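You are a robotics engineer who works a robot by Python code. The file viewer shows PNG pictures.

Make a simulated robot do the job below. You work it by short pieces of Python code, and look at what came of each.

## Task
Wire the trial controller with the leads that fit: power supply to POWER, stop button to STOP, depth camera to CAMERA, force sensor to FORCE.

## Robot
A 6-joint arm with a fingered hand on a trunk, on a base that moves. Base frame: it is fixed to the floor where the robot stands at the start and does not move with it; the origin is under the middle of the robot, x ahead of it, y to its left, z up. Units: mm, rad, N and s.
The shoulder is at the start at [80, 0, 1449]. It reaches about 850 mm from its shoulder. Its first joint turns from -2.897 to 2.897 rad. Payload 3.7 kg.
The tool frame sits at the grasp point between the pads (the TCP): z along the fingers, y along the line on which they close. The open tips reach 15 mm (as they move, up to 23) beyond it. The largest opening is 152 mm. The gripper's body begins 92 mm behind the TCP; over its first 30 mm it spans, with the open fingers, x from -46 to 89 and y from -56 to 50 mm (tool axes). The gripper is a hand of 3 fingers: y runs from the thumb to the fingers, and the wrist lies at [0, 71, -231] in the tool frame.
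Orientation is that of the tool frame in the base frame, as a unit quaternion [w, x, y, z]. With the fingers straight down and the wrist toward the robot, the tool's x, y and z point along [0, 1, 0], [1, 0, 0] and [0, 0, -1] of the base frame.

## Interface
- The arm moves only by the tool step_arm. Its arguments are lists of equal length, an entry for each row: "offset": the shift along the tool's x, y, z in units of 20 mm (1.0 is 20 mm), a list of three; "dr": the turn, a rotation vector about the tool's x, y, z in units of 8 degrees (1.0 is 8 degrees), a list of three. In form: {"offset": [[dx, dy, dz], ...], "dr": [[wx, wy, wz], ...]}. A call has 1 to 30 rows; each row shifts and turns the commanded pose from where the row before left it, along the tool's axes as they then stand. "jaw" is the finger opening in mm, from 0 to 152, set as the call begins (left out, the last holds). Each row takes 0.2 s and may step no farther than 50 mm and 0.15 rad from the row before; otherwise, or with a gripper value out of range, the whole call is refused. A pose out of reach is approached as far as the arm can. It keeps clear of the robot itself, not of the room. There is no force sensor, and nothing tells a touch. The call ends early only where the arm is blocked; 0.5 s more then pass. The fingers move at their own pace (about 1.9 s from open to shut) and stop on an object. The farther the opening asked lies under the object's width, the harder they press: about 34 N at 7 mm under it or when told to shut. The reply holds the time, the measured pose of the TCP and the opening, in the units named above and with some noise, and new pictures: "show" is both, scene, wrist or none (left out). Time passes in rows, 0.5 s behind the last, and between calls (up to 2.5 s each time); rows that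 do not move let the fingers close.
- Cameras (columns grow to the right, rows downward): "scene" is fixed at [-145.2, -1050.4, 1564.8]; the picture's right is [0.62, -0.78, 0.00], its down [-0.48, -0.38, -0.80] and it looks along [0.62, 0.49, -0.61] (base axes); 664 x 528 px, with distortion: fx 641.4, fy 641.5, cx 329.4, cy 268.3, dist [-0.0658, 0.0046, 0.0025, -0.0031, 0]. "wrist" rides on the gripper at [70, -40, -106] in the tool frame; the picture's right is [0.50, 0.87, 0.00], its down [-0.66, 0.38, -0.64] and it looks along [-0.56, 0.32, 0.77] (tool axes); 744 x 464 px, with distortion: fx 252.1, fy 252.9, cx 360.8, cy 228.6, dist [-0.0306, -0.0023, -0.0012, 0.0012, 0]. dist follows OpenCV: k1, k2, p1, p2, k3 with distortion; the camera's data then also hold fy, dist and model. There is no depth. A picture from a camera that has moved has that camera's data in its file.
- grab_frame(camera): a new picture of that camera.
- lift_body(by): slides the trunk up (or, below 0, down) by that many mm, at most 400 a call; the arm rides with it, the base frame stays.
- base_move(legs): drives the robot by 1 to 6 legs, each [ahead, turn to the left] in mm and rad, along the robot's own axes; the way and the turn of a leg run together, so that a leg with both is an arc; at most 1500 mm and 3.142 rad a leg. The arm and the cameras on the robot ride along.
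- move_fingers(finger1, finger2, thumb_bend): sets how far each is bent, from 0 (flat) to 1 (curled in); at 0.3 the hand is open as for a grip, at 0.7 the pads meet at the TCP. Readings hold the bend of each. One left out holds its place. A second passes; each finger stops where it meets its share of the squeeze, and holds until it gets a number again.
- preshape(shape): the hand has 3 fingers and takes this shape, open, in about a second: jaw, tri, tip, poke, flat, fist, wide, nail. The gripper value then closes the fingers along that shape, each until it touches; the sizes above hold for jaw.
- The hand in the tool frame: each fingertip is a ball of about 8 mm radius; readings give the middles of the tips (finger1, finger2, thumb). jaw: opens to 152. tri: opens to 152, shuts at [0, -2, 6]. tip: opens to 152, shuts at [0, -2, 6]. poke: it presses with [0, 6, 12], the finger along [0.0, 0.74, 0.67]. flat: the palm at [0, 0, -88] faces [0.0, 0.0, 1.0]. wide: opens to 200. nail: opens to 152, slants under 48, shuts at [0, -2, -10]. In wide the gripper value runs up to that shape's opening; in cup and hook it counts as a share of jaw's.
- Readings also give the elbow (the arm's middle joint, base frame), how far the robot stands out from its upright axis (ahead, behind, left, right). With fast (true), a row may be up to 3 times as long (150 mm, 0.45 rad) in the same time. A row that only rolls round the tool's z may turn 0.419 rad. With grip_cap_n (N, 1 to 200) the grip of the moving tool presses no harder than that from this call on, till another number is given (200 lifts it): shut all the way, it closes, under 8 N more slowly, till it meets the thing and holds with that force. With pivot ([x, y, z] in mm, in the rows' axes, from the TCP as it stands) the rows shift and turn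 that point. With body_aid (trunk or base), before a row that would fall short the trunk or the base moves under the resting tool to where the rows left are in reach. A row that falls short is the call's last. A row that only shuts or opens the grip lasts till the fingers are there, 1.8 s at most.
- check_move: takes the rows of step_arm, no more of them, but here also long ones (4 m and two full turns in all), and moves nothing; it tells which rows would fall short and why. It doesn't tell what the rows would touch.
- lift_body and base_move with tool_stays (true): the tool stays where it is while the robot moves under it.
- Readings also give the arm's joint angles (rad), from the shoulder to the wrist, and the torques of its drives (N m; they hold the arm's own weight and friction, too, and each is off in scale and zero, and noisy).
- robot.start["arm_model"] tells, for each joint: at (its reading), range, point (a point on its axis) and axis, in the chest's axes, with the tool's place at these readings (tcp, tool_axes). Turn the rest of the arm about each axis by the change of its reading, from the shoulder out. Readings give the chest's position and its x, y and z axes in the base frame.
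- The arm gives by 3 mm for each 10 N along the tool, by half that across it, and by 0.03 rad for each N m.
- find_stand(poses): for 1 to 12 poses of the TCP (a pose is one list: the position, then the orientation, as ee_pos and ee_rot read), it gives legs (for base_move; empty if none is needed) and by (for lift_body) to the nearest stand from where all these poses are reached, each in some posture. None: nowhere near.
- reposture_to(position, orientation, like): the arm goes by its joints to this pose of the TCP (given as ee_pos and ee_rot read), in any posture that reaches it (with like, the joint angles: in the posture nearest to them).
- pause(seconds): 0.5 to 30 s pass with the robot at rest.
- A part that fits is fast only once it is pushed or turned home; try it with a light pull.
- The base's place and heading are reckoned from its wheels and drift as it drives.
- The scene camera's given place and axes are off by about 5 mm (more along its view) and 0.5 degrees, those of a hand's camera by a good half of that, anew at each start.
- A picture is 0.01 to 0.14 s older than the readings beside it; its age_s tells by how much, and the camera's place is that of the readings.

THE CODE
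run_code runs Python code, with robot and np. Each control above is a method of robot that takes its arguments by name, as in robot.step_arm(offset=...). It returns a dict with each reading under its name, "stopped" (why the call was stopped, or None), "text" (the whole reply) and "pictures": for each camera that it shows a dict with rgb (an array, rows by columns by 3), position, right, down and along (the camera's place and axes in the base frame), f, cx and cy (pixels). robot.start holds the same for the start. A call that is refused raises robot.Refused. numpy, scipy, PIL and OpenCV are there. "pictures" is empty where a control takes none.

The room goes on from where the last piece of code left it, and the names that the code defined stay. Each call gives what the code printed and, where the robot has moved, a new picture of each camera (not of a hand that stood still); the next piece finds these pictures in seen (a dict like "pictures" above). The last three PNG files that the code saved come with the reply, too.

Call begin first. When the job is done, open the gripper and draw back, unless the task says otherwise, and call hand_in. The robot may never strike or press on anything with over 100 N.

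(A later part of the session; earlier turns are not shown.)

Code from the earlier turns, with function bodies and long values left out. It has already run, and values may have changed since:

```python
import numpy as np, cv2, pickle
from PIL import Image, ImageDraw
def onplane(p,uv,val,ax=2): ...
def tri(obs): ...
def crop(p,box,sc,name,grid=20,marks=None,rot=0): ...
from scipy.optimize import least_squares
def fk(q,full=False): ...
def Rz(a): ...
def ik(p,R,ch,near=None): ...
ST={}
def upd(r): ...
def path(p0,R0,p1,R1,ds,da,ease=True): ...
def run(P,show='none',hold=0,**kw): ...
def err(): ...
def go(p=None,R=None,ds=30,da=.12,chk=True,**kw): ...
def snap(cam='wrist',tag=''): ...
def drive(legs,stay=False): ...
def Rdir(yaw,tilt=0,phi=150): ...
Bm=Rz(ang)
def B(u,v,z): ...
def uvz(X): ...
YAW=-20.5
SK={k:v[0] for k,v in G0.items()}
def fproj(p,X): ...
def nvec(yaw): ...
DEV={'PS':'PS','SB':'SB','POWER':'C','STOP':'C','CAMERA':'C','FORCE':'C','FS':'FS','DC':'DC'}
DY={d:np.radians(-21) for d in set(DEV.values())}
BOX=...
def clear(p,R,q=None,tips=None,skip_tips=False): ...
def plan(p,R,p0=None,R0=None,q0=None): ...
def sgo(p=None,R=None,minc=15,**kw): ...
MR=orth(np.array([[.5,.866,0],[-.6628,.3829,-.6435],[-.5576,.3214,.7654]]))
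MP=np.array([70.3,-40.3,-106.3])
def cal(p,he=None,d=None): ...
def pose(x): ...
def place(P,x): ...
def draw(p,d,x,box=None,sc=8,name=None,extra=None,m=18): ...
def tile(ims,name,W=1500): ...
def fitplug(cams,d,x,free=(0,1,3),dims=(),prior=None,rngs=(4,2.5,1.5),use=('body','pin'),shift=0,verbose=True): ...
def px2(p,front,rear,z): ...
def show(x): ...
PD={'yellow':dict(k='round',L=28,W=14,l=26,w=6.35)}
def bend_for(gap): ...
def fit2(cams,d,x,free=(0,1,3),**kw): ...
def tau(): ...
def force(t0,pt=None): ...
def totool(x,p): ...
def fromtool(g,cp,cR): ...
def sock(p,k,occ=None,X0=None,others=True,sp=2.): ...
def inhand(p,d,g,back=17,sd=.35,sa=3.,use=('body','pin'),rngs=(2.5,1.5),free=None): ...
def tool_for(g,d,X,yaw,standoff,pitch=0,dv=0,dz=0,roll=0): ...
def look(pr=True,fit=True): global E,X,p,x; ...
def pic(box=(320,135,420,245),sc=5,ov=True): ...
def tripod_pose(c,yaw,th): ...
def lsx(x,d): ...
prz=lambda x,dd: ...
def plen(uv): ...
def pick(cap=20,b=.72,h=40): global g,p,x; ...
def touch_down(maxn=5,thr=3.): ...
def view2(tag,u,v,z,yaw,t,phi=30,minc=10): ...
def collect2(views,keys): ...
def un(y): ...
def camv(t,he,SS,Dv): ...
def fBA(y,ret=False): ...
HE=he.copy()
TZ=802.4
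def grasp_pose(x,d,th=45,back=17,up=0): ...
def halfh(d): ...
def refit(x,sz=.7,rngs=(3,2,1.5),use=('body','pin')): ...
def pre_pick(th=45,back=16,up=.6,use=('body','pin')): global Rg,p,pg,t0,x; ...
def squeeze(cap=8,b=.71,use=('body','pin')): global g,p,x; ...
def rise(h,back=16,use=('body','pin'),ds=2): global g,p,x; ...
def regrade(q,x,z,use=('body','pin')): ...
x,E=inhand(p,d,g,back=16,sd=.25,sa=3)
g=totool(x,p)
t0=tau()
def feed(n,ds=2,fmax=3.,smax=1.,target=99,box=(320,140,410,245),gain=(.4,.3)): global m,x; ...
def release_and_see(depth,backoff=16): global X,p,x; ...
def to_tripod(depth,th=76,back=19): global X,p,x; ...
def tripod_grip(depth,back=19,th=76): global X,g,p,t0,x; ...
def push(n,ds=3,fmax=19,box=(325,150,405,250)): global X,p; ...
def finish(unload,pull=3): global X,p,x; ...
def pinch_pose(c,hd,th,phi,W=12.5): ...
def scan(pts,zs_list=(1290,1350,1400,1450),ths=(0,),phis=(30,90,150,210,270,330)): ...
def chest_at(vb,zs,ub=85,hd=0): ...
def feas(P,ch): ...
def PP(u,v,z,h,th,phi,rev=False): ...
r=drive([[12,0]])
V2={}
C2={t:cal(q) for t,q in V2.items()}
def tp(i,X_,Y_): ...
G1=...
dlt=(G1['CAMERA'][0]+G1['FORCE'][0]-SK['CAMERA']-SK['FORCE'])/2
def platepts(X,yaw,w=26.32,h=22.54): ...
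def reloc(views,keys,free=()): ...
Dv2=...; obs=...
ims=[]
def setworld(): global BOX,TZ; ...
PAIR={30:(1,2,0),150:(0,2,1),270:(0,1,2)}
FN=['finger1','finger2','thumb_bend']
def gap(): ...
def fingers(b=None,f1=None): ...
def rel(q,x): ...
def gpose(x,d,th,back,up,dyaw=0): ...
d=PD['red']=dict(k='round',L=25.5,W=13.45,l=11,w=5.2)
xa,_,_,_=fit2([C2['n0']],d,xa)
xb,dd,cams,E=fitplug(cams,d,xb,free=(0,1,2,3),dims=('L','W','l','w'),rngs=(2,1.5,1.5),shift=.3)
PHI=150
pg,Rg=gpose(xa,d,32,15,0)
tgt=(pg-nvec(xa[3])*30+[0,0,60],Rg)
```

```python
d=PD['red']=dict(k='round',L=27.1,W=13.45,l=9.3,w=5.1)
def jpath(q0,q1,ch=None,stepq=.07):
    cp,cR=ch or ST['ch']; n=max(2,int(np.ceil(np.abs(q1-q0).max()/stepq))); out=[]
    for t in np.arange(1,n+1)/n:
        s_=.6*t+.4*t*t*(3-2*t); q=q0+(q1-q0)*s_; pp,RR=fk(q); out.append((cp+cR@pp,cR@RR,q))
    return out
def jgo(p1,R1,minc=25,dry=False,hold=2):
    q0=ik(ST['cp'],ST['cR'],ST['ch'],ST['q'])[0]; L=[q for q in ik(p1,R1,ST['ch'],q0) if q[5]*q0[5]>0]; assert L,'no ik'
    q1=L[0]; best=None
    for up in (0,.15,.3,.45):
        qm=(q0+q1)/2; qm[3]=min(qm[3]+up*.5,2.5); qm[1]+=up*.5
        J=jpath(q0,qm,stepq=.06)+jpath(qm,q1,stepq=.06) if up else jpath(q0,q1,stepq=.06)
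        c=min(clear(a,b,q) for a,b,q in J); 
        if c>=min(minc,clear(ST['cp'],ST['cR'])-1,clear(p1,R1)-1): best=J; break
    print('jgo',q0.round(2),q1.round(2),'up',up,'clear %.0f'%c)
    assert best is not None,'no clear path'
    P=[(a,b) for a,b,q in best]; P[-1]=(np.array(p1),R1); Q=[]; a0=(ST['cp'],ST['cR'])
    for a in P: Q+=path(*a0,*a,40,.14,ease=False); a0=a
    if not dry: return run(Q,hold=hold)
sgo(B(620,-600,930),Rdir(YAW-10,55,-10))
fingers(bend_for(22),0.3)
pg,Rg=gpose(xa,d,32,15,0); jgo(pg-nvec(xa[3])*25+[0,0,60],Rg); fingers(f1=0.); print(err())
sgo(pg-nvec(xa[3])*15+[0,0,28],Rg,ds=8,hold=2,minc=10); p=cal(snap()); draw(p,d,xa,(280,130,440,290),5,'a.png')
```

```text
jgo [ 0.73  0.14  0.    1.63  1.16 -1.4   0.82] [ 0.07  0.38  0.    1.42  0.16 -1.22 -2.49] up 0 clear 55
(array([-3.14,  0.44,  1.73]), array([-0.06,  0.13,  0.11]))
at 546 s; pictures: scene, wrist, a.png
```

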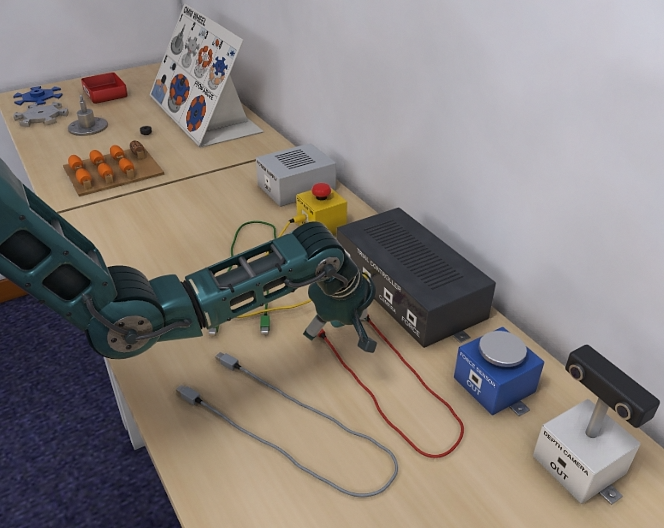

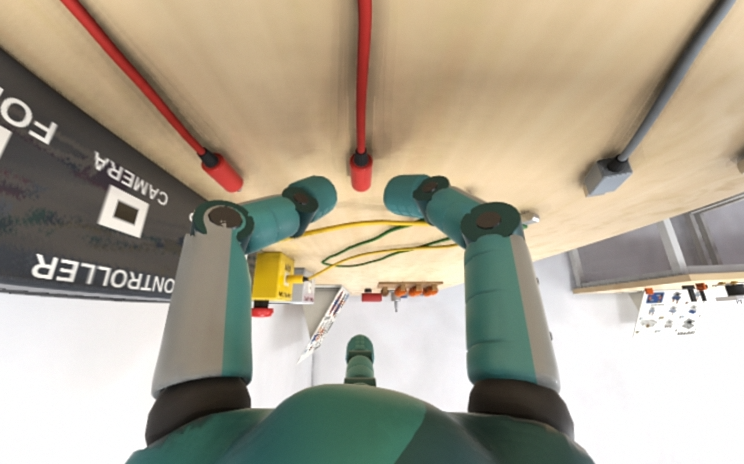

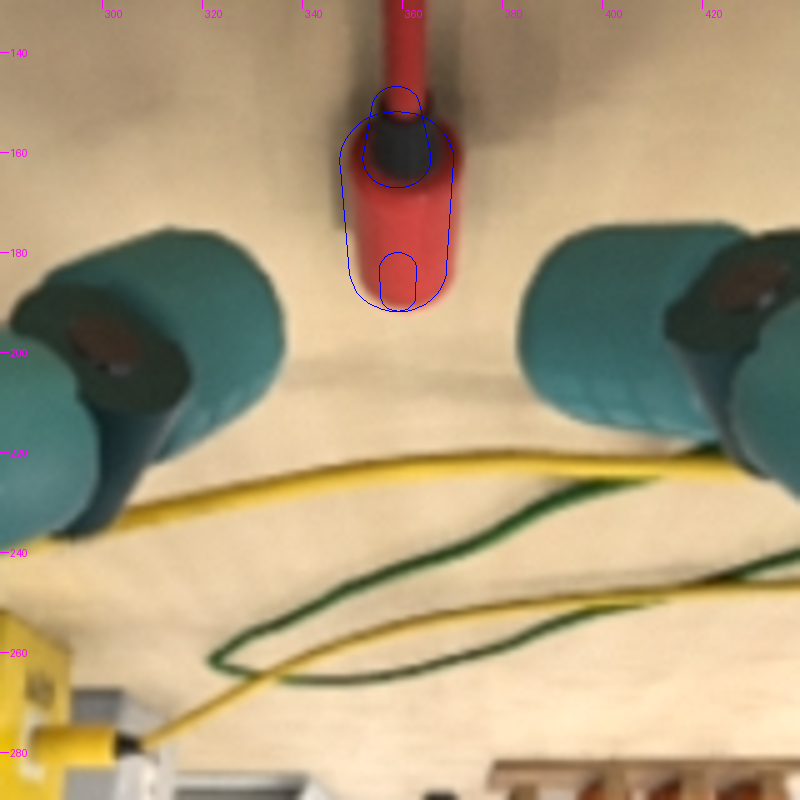

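```python
def refit(x,sz=.7,sal=5,rngs=(3,2,1.5),use=('body','pin'),sy=10):
    x0=x.copy(); n=nvec(x0[3])
    x,_,_,E=fitplug([p],d,x,free=(0,1,2,3),prior=lambda a,b:np.r_[(a[2]-x0[2])/sz,(a[:3]-x0[:3])@n/sal,(a[3]-x0[3])/np.radians(sy)],rngs=rngs,use=use,verbose=False); print(show(x),[len(e) for e in E[0]],'tips',rel(p,x)); return x
PBOX=(305,145,415,260)
def pre_pick(th=45,back=16,up=.5,dyaw=0,minc=4,**kw):
    global x,p,pg,Rg,t0
    pg,Rg=gpose(x,d,th,back,0,dyaw)
    sgo(pg+[0,0,25],Rg,ds=10,minc=minc); go(pg+[0,0,9],Rg,ds=5,hold=2); p=cal(snap())
    x=refit(x,rngs=(5,4,2.5,1.5),**kw); pg,Rg=gpose(x,d,th,back,0,dyaw)
    go(pg+[0,0,7],Rg,hold=1); fingers(bend_for(d['W']/np.cos(np.radians(dyaw))+.3+abs(dyaw)*.1))
    go(pg+[0,0,3],Rg,ds=2,hold=1); t0=tau(); p=cal(snap()); x=refit(x,**kw); pg,Rg=gpose(x,d,th,back,0,dyaw)
    go(pg+[0,0,up],Rg,ds=1.5,hold=2); print(force(t0),gap()); p=cal(snap()); x=refit(x,**kw)
    return draw(p,d,x,PBOX,3.8)
def squeeze(cap=8,b=.71,**kw):
    global x,p,g
    go(hold=1,grip_cap_n=cap); fingers(b); upd(robot.pause(seconds=1.)); p=cal(snap()); print(gap(),ST['r']['fingertips'],force(t0)); x=refit(x,rngs=(5,4,3,2,1.5),**kw); g=totool(x,p)
    return draw(p,d,x,PBOX,3.8)
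def rise(h,back=16,use=('body','pin'),ds=2,sd=.4,sa=4):
    global x,p,g
    go(ST['cp']+[0,0,h],ds=ds,hold=2); p=cal(snap()); xg=fromtool(g,p['cp'],p['cR'])
    x,E=inhand(p,d,g,back=back,sd=sd,sa=sa,rngs=(4,2.5,1.5),use=use); print(show(xg),'->',show(x),gap(),[len(e) for e in E],rel(p,x)); g=totool(x,p)
    return draw(p,d,x,PBOX,3.8)
KD=dict(sz=1.,sal=.3,use=('body',),sy=2)
x=xa.copy(); ims=[pre_pick(32,14,**KD)]; ims.append(squeeze(**KD)); ims.append(rise(4,14,('body',))); ims.append(rise(10,14,('body',))); tile(ims,'a.png',1700)
```

```text
[ 650.4 -308.6  807.8] yaw 87.2 pitch 0.0 roll 0.0 [63] tips [[-16.6, 19.8, 8.0], [-16.8, -21.1, 7.4]]
[ 650.2 -308.6  807.8] yaw 87.1 pitch 0.0 roll 0.0 [58] tips [[-14.7, 15.3, 2.7], [-14.4, -14.6, 2.6]]
[ 0.3 -0.5  3.3] 15.1
[ 650.2 -308.6  805.4] yaw 87.2 pitch 0.0 roll 0.0 [55] tips [[-14.7, 15.5, 2.6], [-13.4, -15.5, 1.5]]
10.0 [[14.5, 8.0, 7.2], [-99.5, 56.9, -13.2], [0.0, -13.6, 7.1]] [ 0.8 -0.5  1.3]
[ 648.3 -308.4  806.3] yaw 88.3 pitch 0.0 roll 0.0 [35] tips [[-13.7, 12.6, 1.0], [-12.8, -13.4, 2.0]]
[ 648.3 -308.4  810.3] yaw 88.3 pitch -0.0 roll 0.0 -> [ 647.4 -308.8  809. ] yaw 88.8 pitch -2.4 roll 0.0 10.7 [35] [[-12.4, 13.4, 1.2], [-11.2, -13.3, 2.0]]
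[ 647.4 -308.8  819. ] yaw 88.8 pitch -2.4 roll 0.0 -> [ 647.2 -308.8  819.3] yaw 89.3 pitch -1.5 roll 0.0 10.7 [35] [[-12.3, 13.2, 1.2], [-11.3, -13.4, 1.9]]
at 557 s; pictures: scene, wrist, a.png
```

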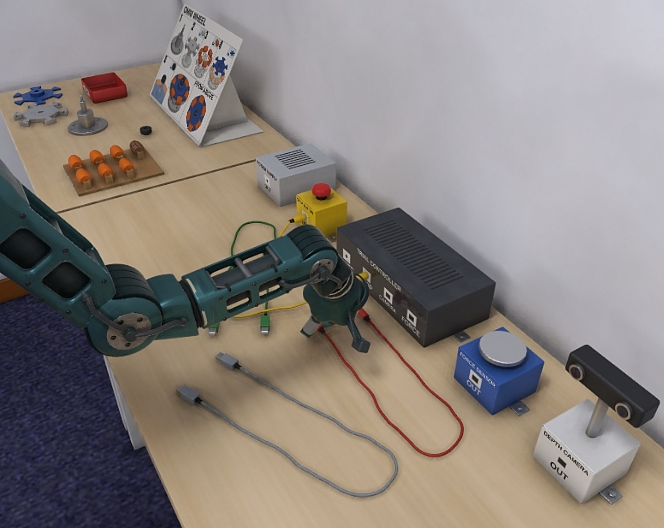

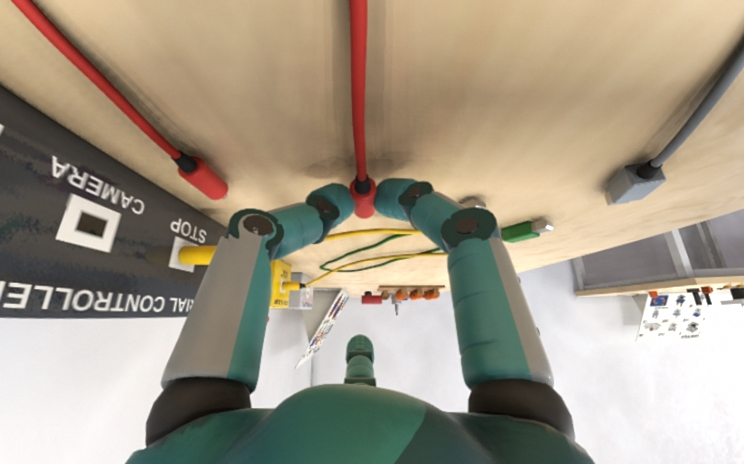

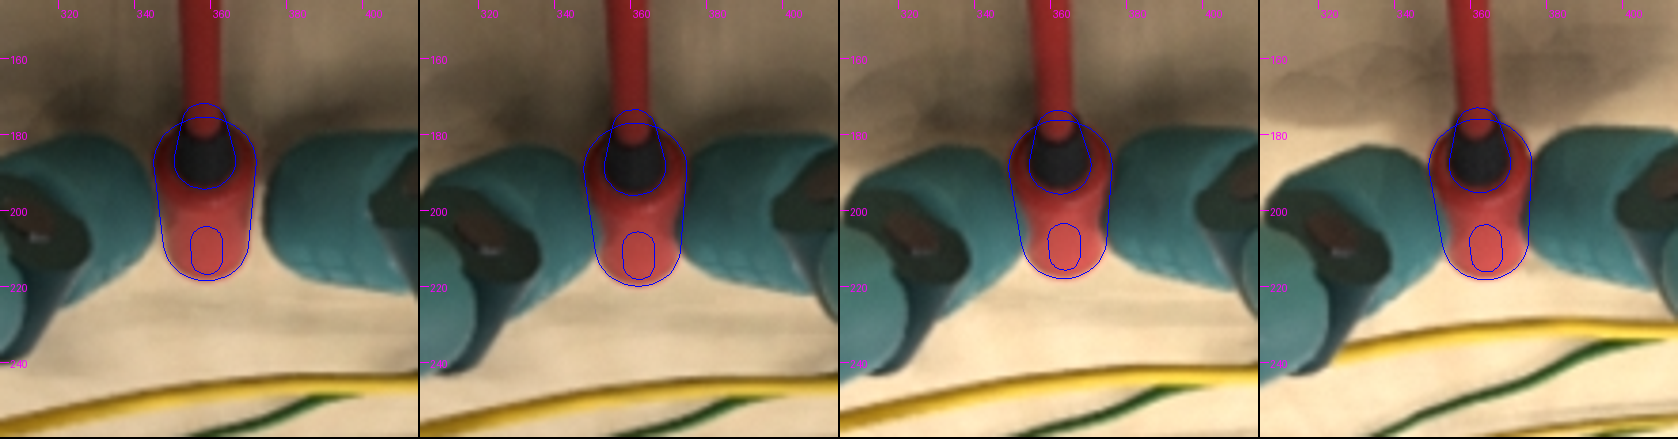

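```python
def carry(wps,th,ds=8,da=.05,minc=10):
    for u,v,z,h in wps:
        sgo(*pinch_pose(B(u,v,z),np.radians(YAW+h),th,PHI,d['W']-1),ds=ds,da=da,minc=minc)
def set_down(th):
    global t0
    c=ST['cp']+ST['cR']@np.mean(np.array(ST['r']['fingertips'])[list(PAIR[PHI][:2])],0)
    go(ST['cp']+[0,0,TZ+12-c[2]],ds=4,hold=1); t0=tau(); go(ST['cp']+[0,0,-3.7],ds=1.5,hold=1); print(force(t0),gap())
    fingers(bend_for(d['W']+1.5)); go(ST['cp']+[0,0,3],ds=2); fingers(bend_for(d['W']+9)); go(ST['cp']+[0,0,35],ds=6,hold=1)
f=feas([(ST['cp'],ST['cR'])]+[PP(u,v,z,h,32,150) for u,v,z,h in [(640,-330,845,80),(590,-360,845,20),(650,-350,830,5),(650,-350,808,5)]],ST['ch']); print(f)
carry([(640,-330,845,80),(590,-360,845,20),(650,-350,830,5)],32)
p=cal(snap()); x,E=inhand(p,d,g,back=14,use=('body',)); print(show(x),gap()); g=totool(x,p)
set_down(32); xs=x.copy(); xs[2]=TZ+6.7; xs[4]=0
```

```text
(np.float64(0.37), array([ 0.012,  0.379,  0.   ,  1.257,  0.135, -1.04 , -2.447]), array([-0.263,  0.336,  0.   ,  1.27 , -0.608, -1.562, -0.715]))
[ 663.3 -345.1  827.4] yaw 10.0 pitch 0.9 roll 0.0 10.7
[-0.3 -0.1  1.8] 10.7
at 574 s; pictures: scene, wrist
```

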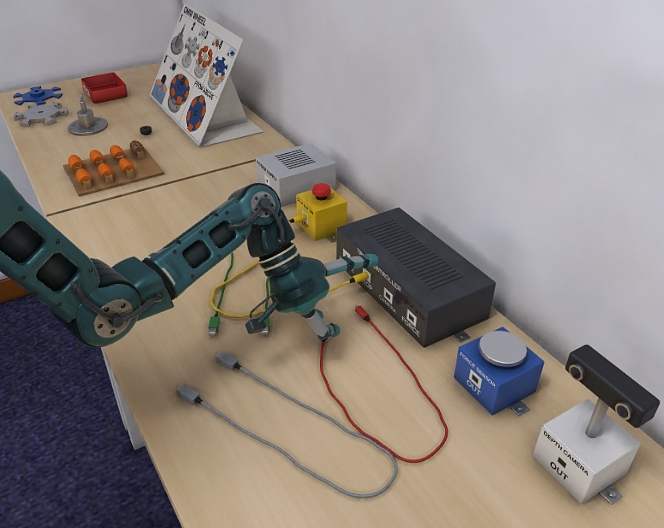

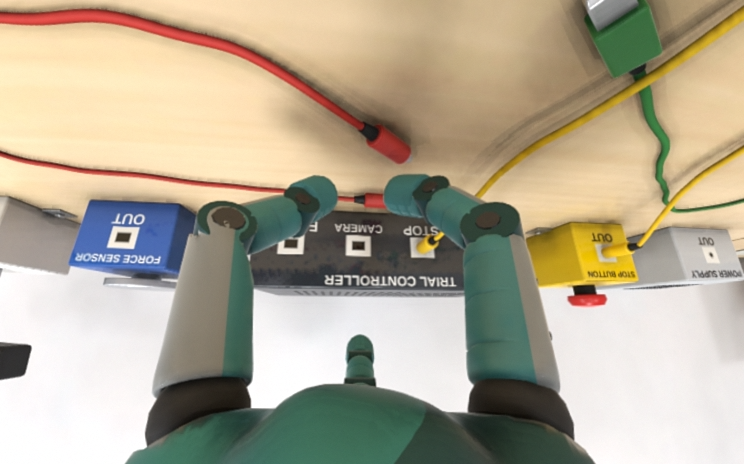

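```python
p=cal(snap()); x=px2(p,(402,154),(376,136),TZ+6.7); x,_,_,_=fitplug([p],d,x,rngs=(7,4,2.5,1.5),use=('body',)); print(show(x))
PHI=30
pg,Rg=gpose(x,d,45,16,0); pi_,Ri=pinch_pose(SK['POWER']-nvec(DY['C'])*20,DY['C'],45,30); pe,Re=tripod_pose(SK['POWER']-nvec(DY['C'])*6,DY['C'],76)
for zs in (1250,1290,1330,1367):
    ch=(np.r_[ST['ch'][0][:2],zs],ST['ch'][1]); print(zs,feas([(pg+[0,0,50],Rg),(pg,Rg),(pg+[0,0,60],Rg),(pi_-nvec(DY['C'])*40+[0,0,30],Ri),(pi_,Ri),(pe,Re)],ch))
```

```text
fit n [[65]] med res 0.14 px
[ 662.1 -321.2  807.6] yaw 50.5 pitch 0.0 roll 0.0
1250 None
1290 None
1330 None
1367 None
at 574 s; pictures: none, as the robot has not moved
```

```python
for zs in (1210,1250,1290,1330,1367,1410):
    ch=(np.r_[ST['ch'][0][:2],zs],ST['ch'][1]); f=lambda P:(feas(P,ch) or [0])[0]
    print(zs,'pick',[f([(a+[0,0,h],b) for h in (30,0)]) for a,b in [gpose(x,d,45,16,0,dy) for dy in (0,-10,-20,-30,-40)]],'ins',f([(pi_-nvec(DY['C'])*40+[0,0,20],Ri),(pi_,Ri)]),'tripod',f([(pi_,Ri),(pe,Re)]))
```

```text
1210 pick [0, 0, 0, 0, np.float64(0.08)] ins 0.41 tripod 0.55
1250 pick [0, 0, 0, np.float64(0.08), np.float64(0.19)] ins 0.53 tripod 0.66
1290 pick [0, 0, np.float64(0.08), np.float64(0.19), np.float64(0.3)] ins 0.65 tripod 0.79
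1330 pick [np.float64(0.03), np.float64(0.1), np.float64(0.19), np.float64(0.3), np.float64(0.42)] ins 0.77 tripod 0.79
1367 pick [np.float64(0.16), np.float64(0.21), np.float64(0.3), np.float64(0.4), np.float64(0.53)] ins 0.69 tripod 0
1410 pick [0, np.float64(0.36), np.float64(0.43), np.float64(0.54), np.float64(0.66)] ins 0 tripod 0
at 574 s; pictures: none, as the robot has not moved
```

```python
sgo(ST['cp']+[0,0,25],ds=10)
PHI=150; fingers(f1=.5); PHI=30; fingers(f1=.5)
pv,Rv=gpose(x,d,45,45,45,-20); jgo(pv,Rv); fingers(bend_for(22),0.)
pv,Rv=gpose(x,d,45,45,22,-5); sgo(pv,Rv,ds=8,hold=2,minc=8); p=cal(snap())
x,_,_,E=fit2([p],d,x); print(show(x)); x2,dd,_,_=fitplug([p],d,x,dims=('L','W','l','w'),rngs=(1.5,1.5)); print(lsx(x2,dd)); draw(p,d,x,name='a.png',extra=np.vstack(E[0]))
```

```text
jgo [-0.27  0.34  0.    1.51 -0.62 -1.76 -0.85] [ 0.19  0.28  0.    1.42  0.7  -1.81  0.21] up 0 clear 21
  fit n [[60, 12]] med res 0.14 px
[ 664.1 -321.3  807.6] yaw 50.8 pitch 0.0 roll 0.0
  fit n [[59, 12]] med res 0.04 px
[ 664.3 -321.1  807.6] yaw 50.9 pitch 0.0 roll 0.0 {'L': 27.44, 'W': 13.17, 'l': 8.65, 'w': 5.27}
at 586 s; pictures: scene, wrist, a.png
```

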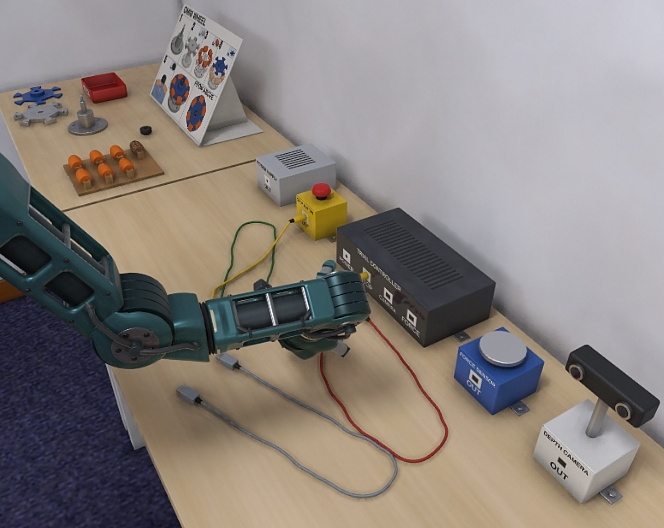

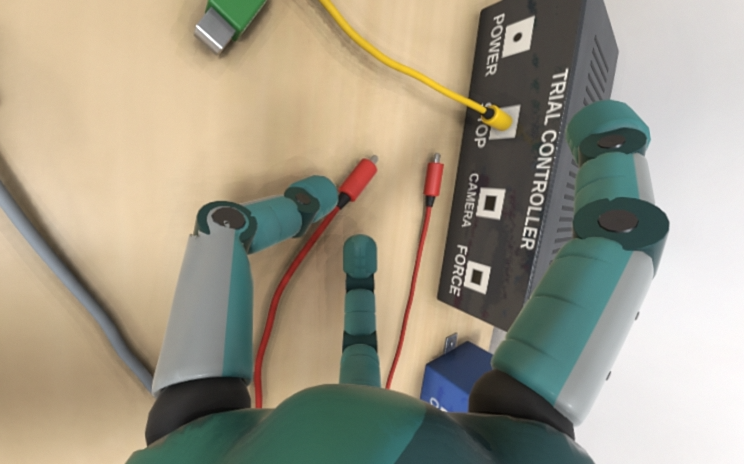

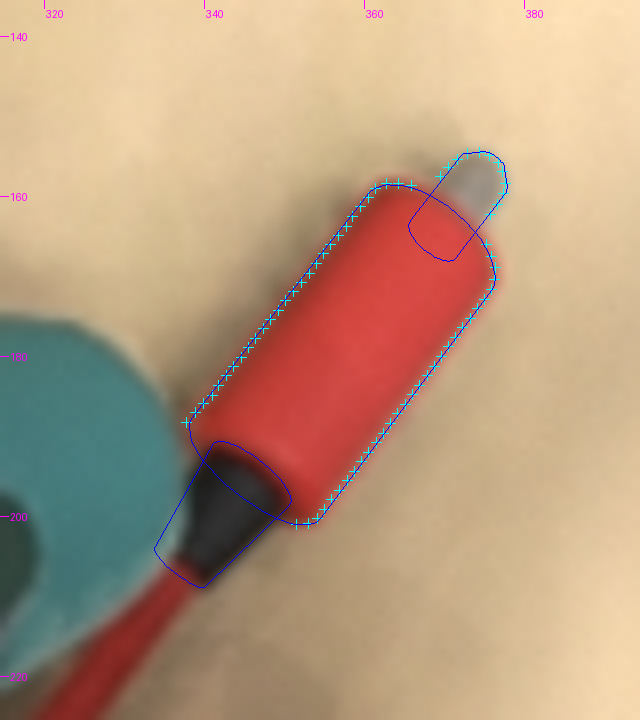

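```python
Xc,n=sock(p,'CAMERA',None,sp=2); print(uvz(Xc-SK['CAMERA']),n)
KG=dict(sz=.15)
ims=[pre_pick(45,17,.4,**KG)]; Xc,n=sock(p,'CAMERA',None,sp=2); print(uvz(Xc-SK['CAMERA']),n)
ims.append(squeeze(**KG)); qg=p; xg0=x.copy(); ims.append(rise(4,17)); ims.append(rise(12,17)); tile(ims,'a.png',1700)
```

```text
[ 1.1 -0.5 -0.1] [[23, 19, 23, 19], [23, 19, 19, 18], [23, 19, 23, 19]]
[ 664.2 -320.6  807.6] yaw 50.7 pitch 0.0 roll 0.0 [52, 14] tips [[-19.9, -21.6, 6.1], [-19.5, 19.7, 6.5]]
[ 664.2 -320.2  807.6] yaw 51.2 pitch 0.0 roll 0.0 [41, 16] tips [[-18.0, -15.7, 2.1], [-18.4, 16.0, 2.6]]
[0.7 0.3 2.6] 15.7
[ 662.8 -320.   807.6] yaw 51.2 pitch 0.0 roll 0.0 [40, 14] tips [[-16.7, -16.8, -0.5], [-17.4, 14.9, 0.1]]
[ 0.7  0.6 -1.1] [[23, 19, 23, 19], [23, 19, 15, 18], [23, 19, 23, 19]]
11.6 [[98.1, 57.0, -12.2], [-13.6, 8.4, 6.3], [-0.4, -15.8, 6.7]] [-0.7 -0.9  1.7]
[ 664.1 -319.3  807.6] yaw 50.6 pitch 0.0 roll 0.0 [30, 16] tips [[-17.0, -14.9, 0.7], [-17.4, 12.7, -0.0]]
[ 664.1 -319.3  811.6] yaw 50.6 pitch -0.0 roll -0.0 -> [ 664.8 -319.7  810.9] yaw 47.9 pitch -2.2 roll -0.0 9.6 [30, 14] [[-16.5, -14.9, 0.7], [-17.0, 10.7, -0.0]]
[ 664.8 -319.7  822.9] yaw 47.9 pitch -2.2 roll -0.0 -> [ 665.1 -319.7  823. ] yaw 46.8 pitch -2.0 roll -0.0 9.6 [30, 14] [[-16.4, -15.0, 0.7], [-17.4, 10.6, -0.1]]
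at 599 s; pictures: scene, wrist, a.png
```

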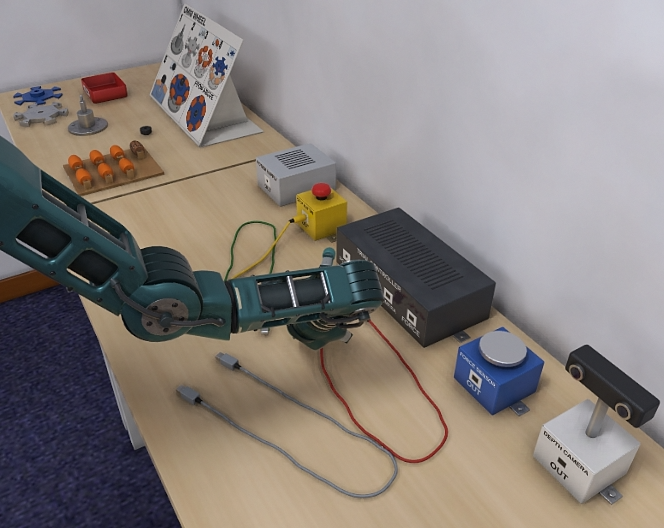

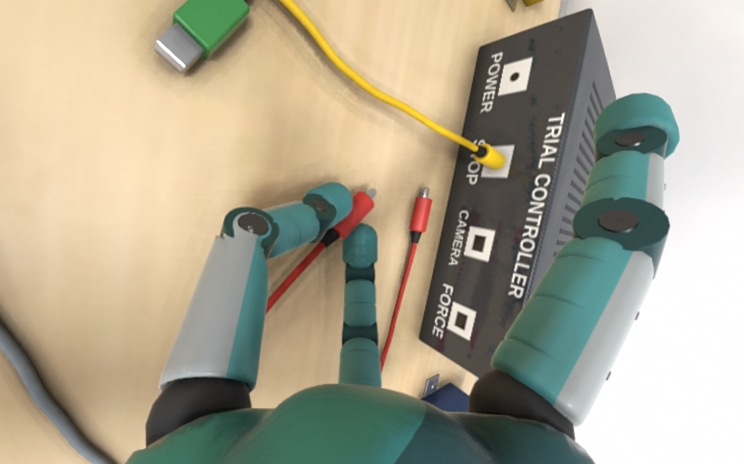

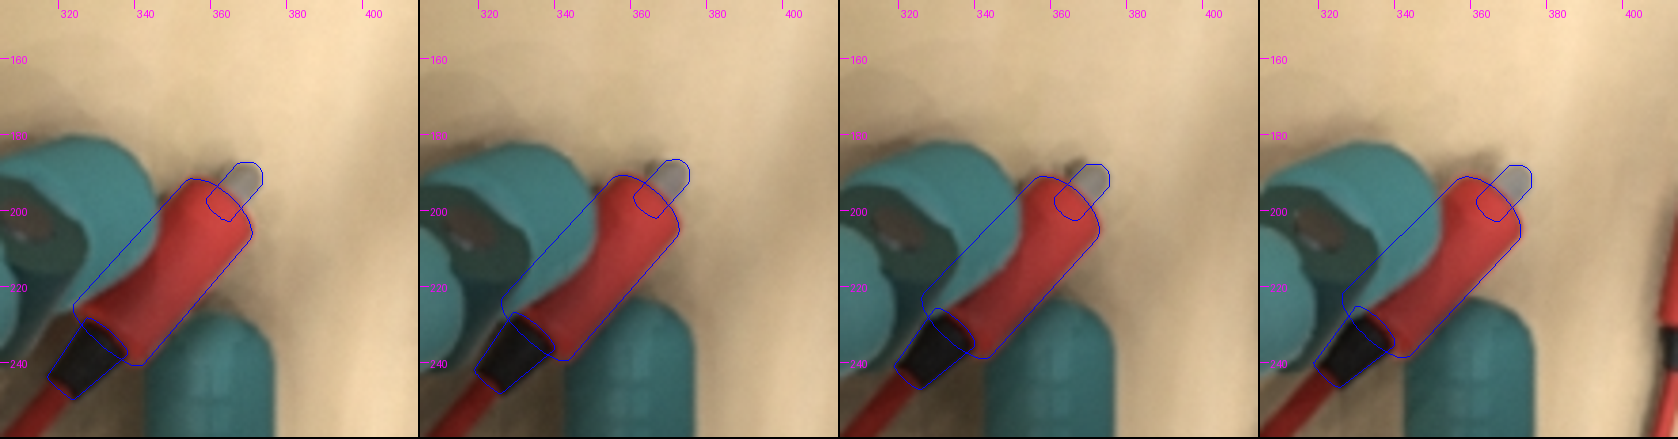

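```python
Xc,n=sock(qg,'CAMERA',None,sp=2); dz=(Xc-SK['CAMERA'])[2]; print(uvz(Xc-SK['CAMERA']),n)
def slide(g,dl):
    c=g[0]-g[1][:,0]*8; v=c-(MP+MR.T@HE[:3]); return (g[0]+v/np.linalg.norm(v)*dl,g[1])
g=slide(g,-dz/.73); x,E=inhand(p,d,g,back=17,sd=.25,sa=3); g=totool(x,p); print(show(x),rel(p,x))
k='POWER'; yw=DY['C']; X=SK[k].copy()
pi_,Ri=tool_for(g,d,X,yw,15)
carry([(645,-330,845,30),(640,-290,875,10),(660,-205,875,0)],45)
sgo(pi_+B(-25,0,8),Ri,ds=8,da=.06,minc=10); sgo(pi_,Ri,ds=6,hold=3,minc=6); t0=tau(); LW['pin']=.3
m=look(); tile([pic((320,140,430,255),6),pic((320,140,430,255),6,False)],'a.png')
```

```text
[ 1.5  0.8 -0.5] [[23, 19, 23, 19], [23, 19, 18, 18], [23, 19, 23, 19]]
[ 665.6 -319.7  822.5] yaw 46.8 pitch -1.9 roll -0.0 [[-16.7, -14.6, 1.2], [-17.7, 11.0, 0.4]]
miss [-17.82  -0.43   0.11] (rigid [-17.36  -0.12   0.11] ) yaw -0.2 pitch 0.0 roll -0.0 sock [ 788.9 -200.7  838.8] F [0. 0. 0.] gap 5.9
at 611 s; pictures: scene, wrist, a.png
```

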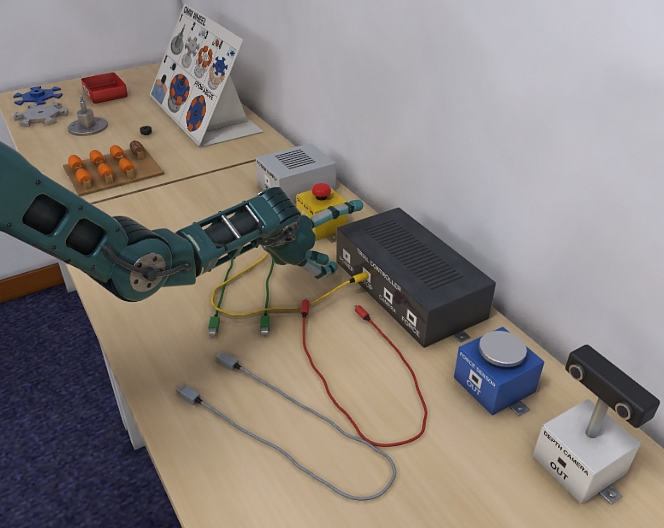

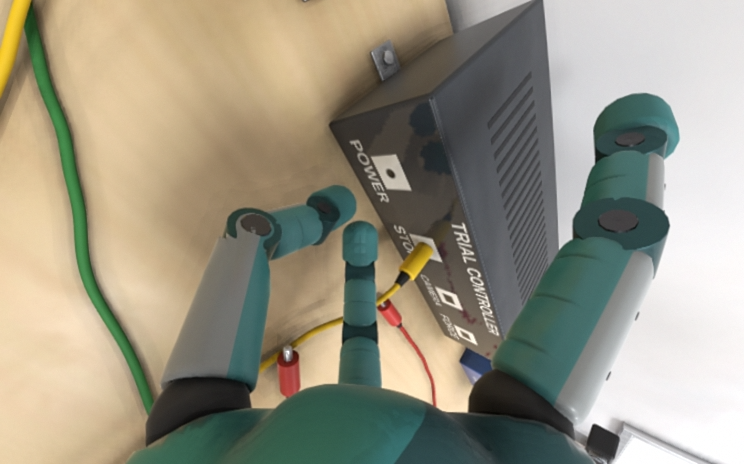

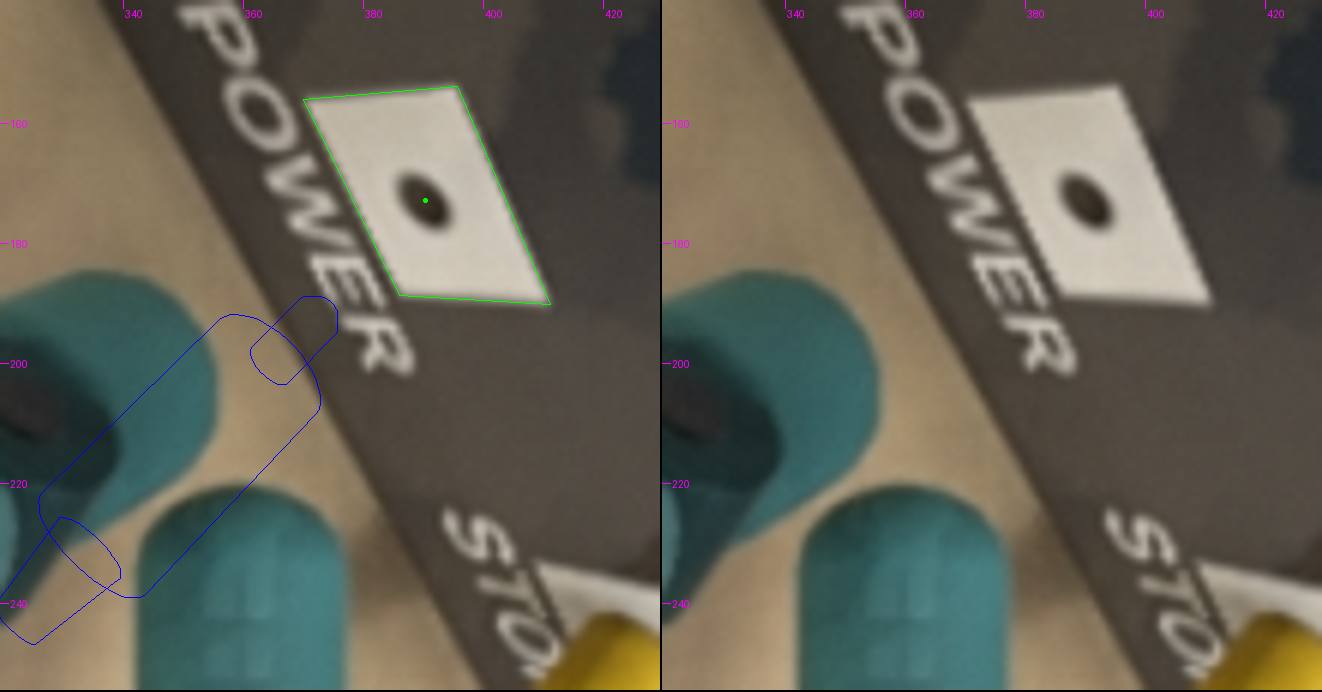

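```python
ps=snap('scene'); print(uvz(onplane(ps,[(306.5,303),(304,315)],TZ+8)))
sgo(ST['cp']+B(-60,-20,30),ds=10,minc=6); fingers(bend_for(22))
sgo(*PP(625,-300,850,35,45,30),ds=10,hold=2,minc=8); p=cal(snap()); crop(p,(280,100,460,280),5,'a.png')
```

```text
[[ 653.5 -257.9  808.9]
 [ 633.3 -284.   808.9]]
at 617 s; pictures: scene, wrist, a.png
```

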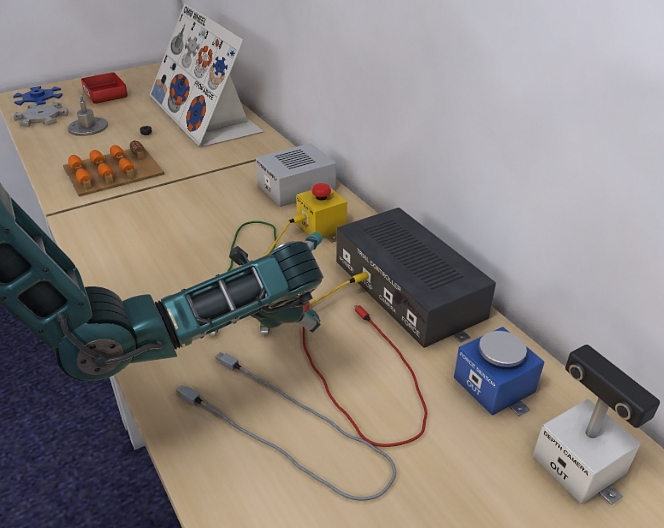

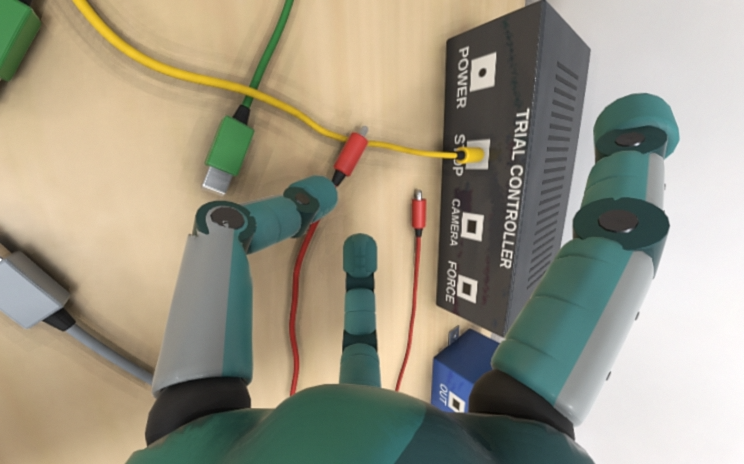

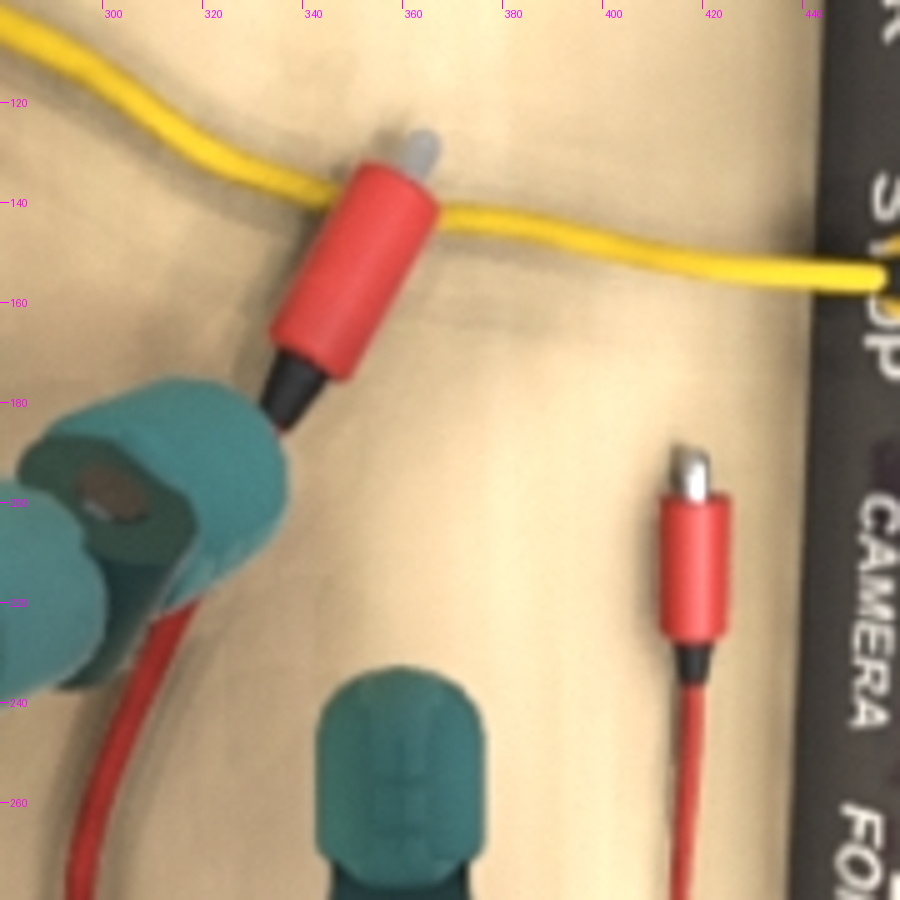

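```python
Xc,n=sock(p,'STOP',None,sp=2); print(uvz(Xc-SK['STOP']),n); LW['pin']=.08
def fit_prop(p,x,tz,rngs=(6,4,2.5,1.5),use=('body','pin')):
    pr=lambda a,b:(place(np.array([[-d['L'],0,-halfh(d)]]),a)[0,2]-tz)/.15
    x,_,_,E=fitplug([p],d,x,free=(0,1,2,3,4),prior=pr,rngs=rngs,use=use); print(show(x),rel(p,x)); return x
x=px2(p,(360,138),(342,171),TZ+10); x[4]=.15; x=fit_prop(p,x,TZ,use=('body',)); x=fit_prop(p,x,TZ,rngs=(2,1.5)); draw(p,d,x,name='a.png')
for th in (35,40,45):
    c=place(np.array([[-18,0,0.]]),x)[0]; pg,Rg=pinch_pose(c,x[3],th,30); print(th,uvz(c),feas([(ST['cp'],ST['cR']),(pg+[0,0,20],Rg),(pg,Rg)],ST['ch']))
```

```text
[ 1.3  0.1 -0.4] [[23, 19, 17, 19], [23, 19, 23, 19], [23, 19, 23, 19]]
  fit n [[60]] med res 0.04 px
[ 665.1 -252.   815.5] yaw 61.1 pitch 17.7 roll 0.0 [[-59.1, -5.7, 52.2], [-42.4, 29.8, 47.5]]
  fit n [[59, 16]] med res 0.08 px
[ 667.1 -252.3  812.4] yaw 56.6 pitch 10.4 roll 0.0 [[-64.9, -9.5, 47.4], [-50.5, 27.2, 45.4]]
35 [ 657.3 -267.   809.2] (np.float64(0.16), array([ 0.064,  0.267,  0.   ,  1.436,  0.7  , -1.779,  0.248]), array([-0.042,  0.712,  0.   ,  0.584,  0.489, -1.689, -0.133]))
40 [ 657.3 -267.   809.2] (np.float64(0.19), array([ 0.064,  0.267,  0.   ,  1.436,  0.7  , -1.779,  0.248]), array([-0.01 ,  0.665,  0.   ,  0.639,  0.542, -1.678, -0.197]))
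45 [ 657.3 -267.   809.2] (np.float64(0.21), array([ 0.064,  0.267,  0.   ,  1.436,  0.7  , -1.779,  0.248]), array([ 0.021,  0.633,  0.   ,  0.656,  0.598, -1.652, -0.273]))
at 617 s; pictures: a.png
```

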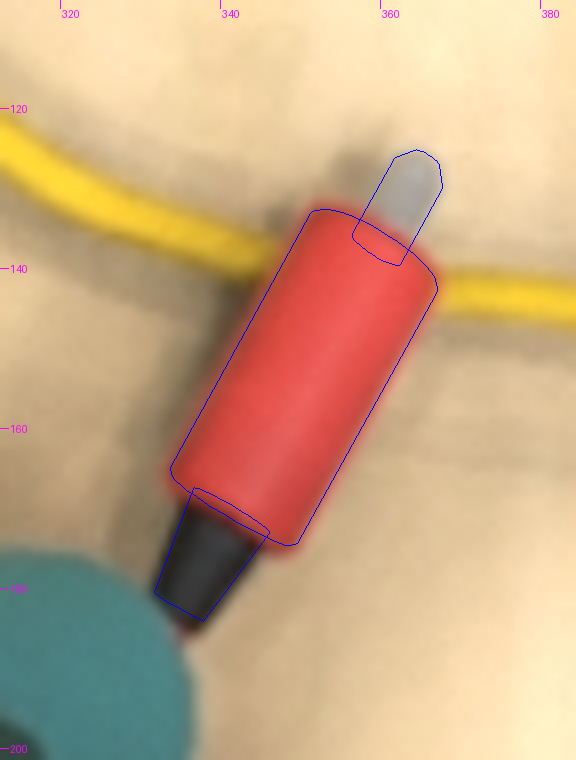

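```python
def gp2(x,th,back,up):
    c=place(np.array([[-back,0,0.]]),x)[0]; c[2]=max(c[2]+up,TZ+7.2); return pinch_pose(c,x[3],th,PHI,d['W']-1)
def refit2(x):
    x0=x.copy(); x,_,_,E=fitplug([p],d,x,free=(0,1,3),rngs=(4,2.5,1.5),verbose=False); print(show(x),[len(e) for e in E[0]],rel(p,x)); return x
pg,Rg=gp2(x,40,17,-1)
sgo(pg+[0,0,22],Rg,ds=8,minc=4); go(pg+[0,0,9],Rg,ds=4,hold=2); p=cal(snap()); x=refit2(x); pg,Rg=gp2(x,40,17,-1)
go(pg+[0,0,7],Rg,hold=1); fingers(bend_for(d['W']+.3)); go(pg+[0,0,3],Rg,ds=2,hold=1); t0=tau(); p=cal(snap()); x=refit2(x); pg,Rg=gp2(x,40,17,-1)
go(pg,Rg,ds=1.5,hold=2); p=cal(snap()); x=refit2(x); print(force(t0)); ims=[draw(p,d,x,PBOX,3.8)]
go(hold=1,grip_cap_n=8); fingers(.71); upd(robot.pause(seconds=1.)); p=cal(snap()); qg=p; x=refit2(x); g=totool(x,p); print(gap(),ST['r']['fingertips']); ims.append(draw(p,d,x,PBOX,3.8))
ims.append(rise(5,17))
go(hold=1,grip_cap_n=15); fingers(.73); upd(robot.pause(seconds=1.)); print(gap(),ST['r']['fingertips']); ims.append(rise(0,17,sd=1.)); tile(ims,'a.png',1700)
```

```text
[ 667.5 -252.   812.4] yaw 56.7 pitch 10.4 roll 0.0 [64, 20] [[-18.7, -20.0, 6.0], [-18.5, 19.5, 6.5]]
[ 667.2 -252.1  812.4] yaw 62.1 pitch 10.4 roll 0.0 [46, 21] [[-19.2, -14.6, 1.8], [-15.0, 17.0, 0.7]]
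Traceback (most recent call last):
  File "code100", line 9, in <module>
    go(pg,Rg,ds=1.5,hold=2); p=cal(snap()); x=refit2(x); print(force(t0)); ims=[draw(p,d,x,PBOX,3.8)]
    ~~^^^^^^^^^^^^^^^^^^^^^
RuntimeError: no ik at 4/5
at 623 s; pictures: scene, wrist
```

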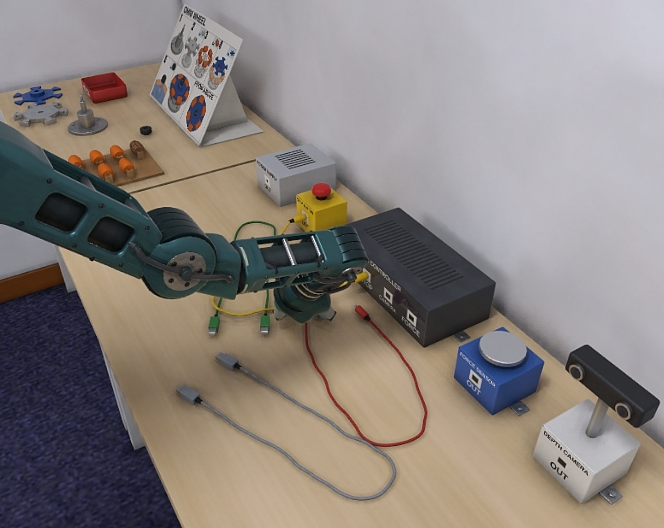

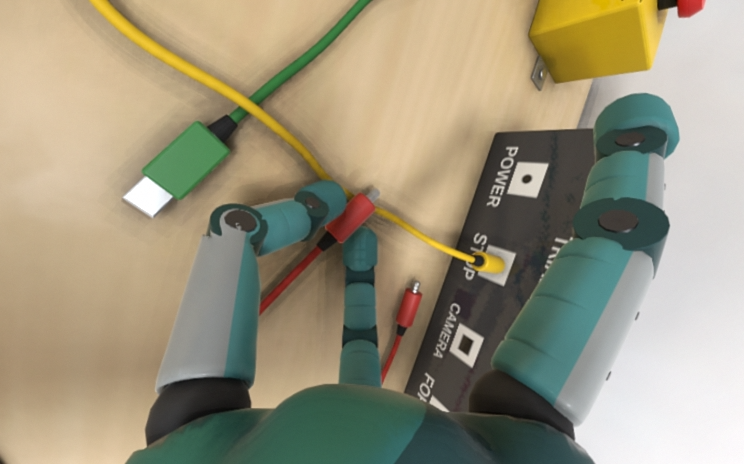

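```python
print(ST['q'])
xo=x.copy(); x[3]=np.radians(YAW+56.7); xb,_,_,E=fitplug([p],d,x,free=(0,1,3),rngs=(3,2,1.5),use=('body',)); print(show(xb),rel(p,xb))
tile([draw(p,d,xo,(315,170,395,260),8),draw(p,d,xb,(315,170,395,260),8,extra=E[0][0])],'a.png')
```

```text
[-0.014  0.641  0.     0.702  0.543 -1.709 -0.173]
  fit n [[47]] med res 0.28 px
[ 667.3 -251.8  812.4] yaw 62.1 pitch 10.4 roll 0.0 [[-19.5, -14.6, 1.8], [-15.2, 16.9, 0.8]]
at 623 s; pictures: a.png
```

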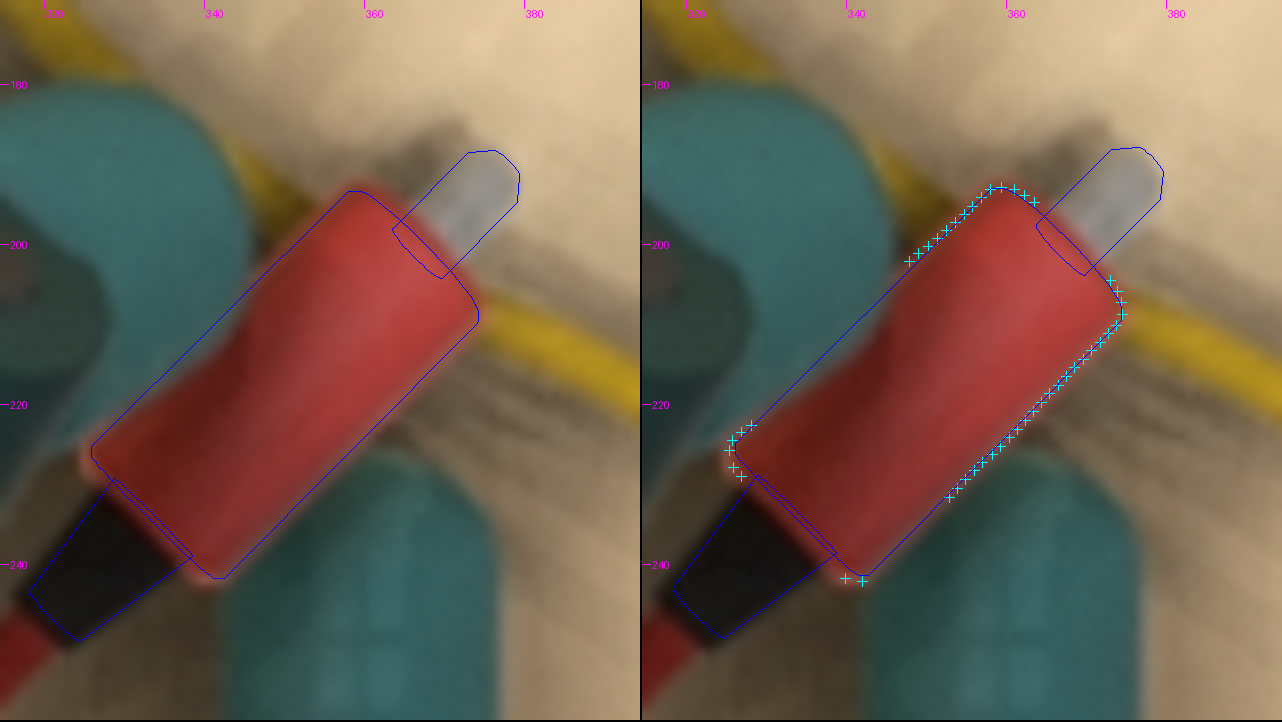

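```python
x=xb.copy(); go(ST['cp']+[0,0,-2.5],ds=1.5,hold=2); p=cal(snap()); print(force(t0))
def free5(x,sd=2,sa=6,back=17):
    x,E=inhand(p,d,totool(x,p),back=back,sd=sd,sa=sa,rngs=(4,3,2,1.5)); print(show(x),[len(e) for e in E],rel(p,x),gap()); return x
x=free5(x); ims=[draw(p,d,x,PBOX,3.8)]
go(hold=1,grip_cap_n=8); fingers(.71); upd(robot.pause(seconds=1.)); p=cal(snap()); x=free5(x); g=totool(x,p); ims.append(draw(p,d,x,PBOX,3.8))
ims.append(rise(5,17))
go(hold=1,grip_cap_n=15); fingers(.73); upd(robot.pause(seconds=1.)); print(gap(),ST['r']['fingertips']); ims.append(rise(0,17,sd=1.)); tile(ims,'a.png',1700)
```

```text
[1.2 1.5 2.2]
[ 665.9 -252.   814.7] yaw 56.6 pitch 4.7 roll 0.0 [53, 20] [[-17.2, -17.0, -4.3], [-16.3, 14.3, -5.4]] 15.3
[ 667.2 -250.8  814.6] yaw 56.2 pitch 3.7 roll -0.0 [39, 19] [[-16.0, -15.4, -7.3], [-17.4, 12.0, -5.1]] 11.6
[ 667.2 -250.8  819.6] yaw 56.2 pitch 3.7 roll -0.0 -> [ 668.  -251.   819.5] yaw 54.3 pitch 3.3 roll -0.0 11.6 [36, 19] [[-15.3, -15.5, -8.3], [-17.0, 11.9, -5.3]]
8.1 [[98.1, 57.0, -12.2], [-18.2, 10.3, 12.3], [0.6, 7.2, -2.5]]
[ 668.  -251.   819.5] yaw 54.3 pitch 3.3 roll -0.0 -> [ 667.3 -251.4  819. ] yaw 56.0 pitch 2.2 roll -0.0 8.1 [19, 0] [[-15.4, -18.7, -11.1], [-13.0, -6.6, 9.6]]
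at 632 s; pictures: scene, wrist, a.png
```

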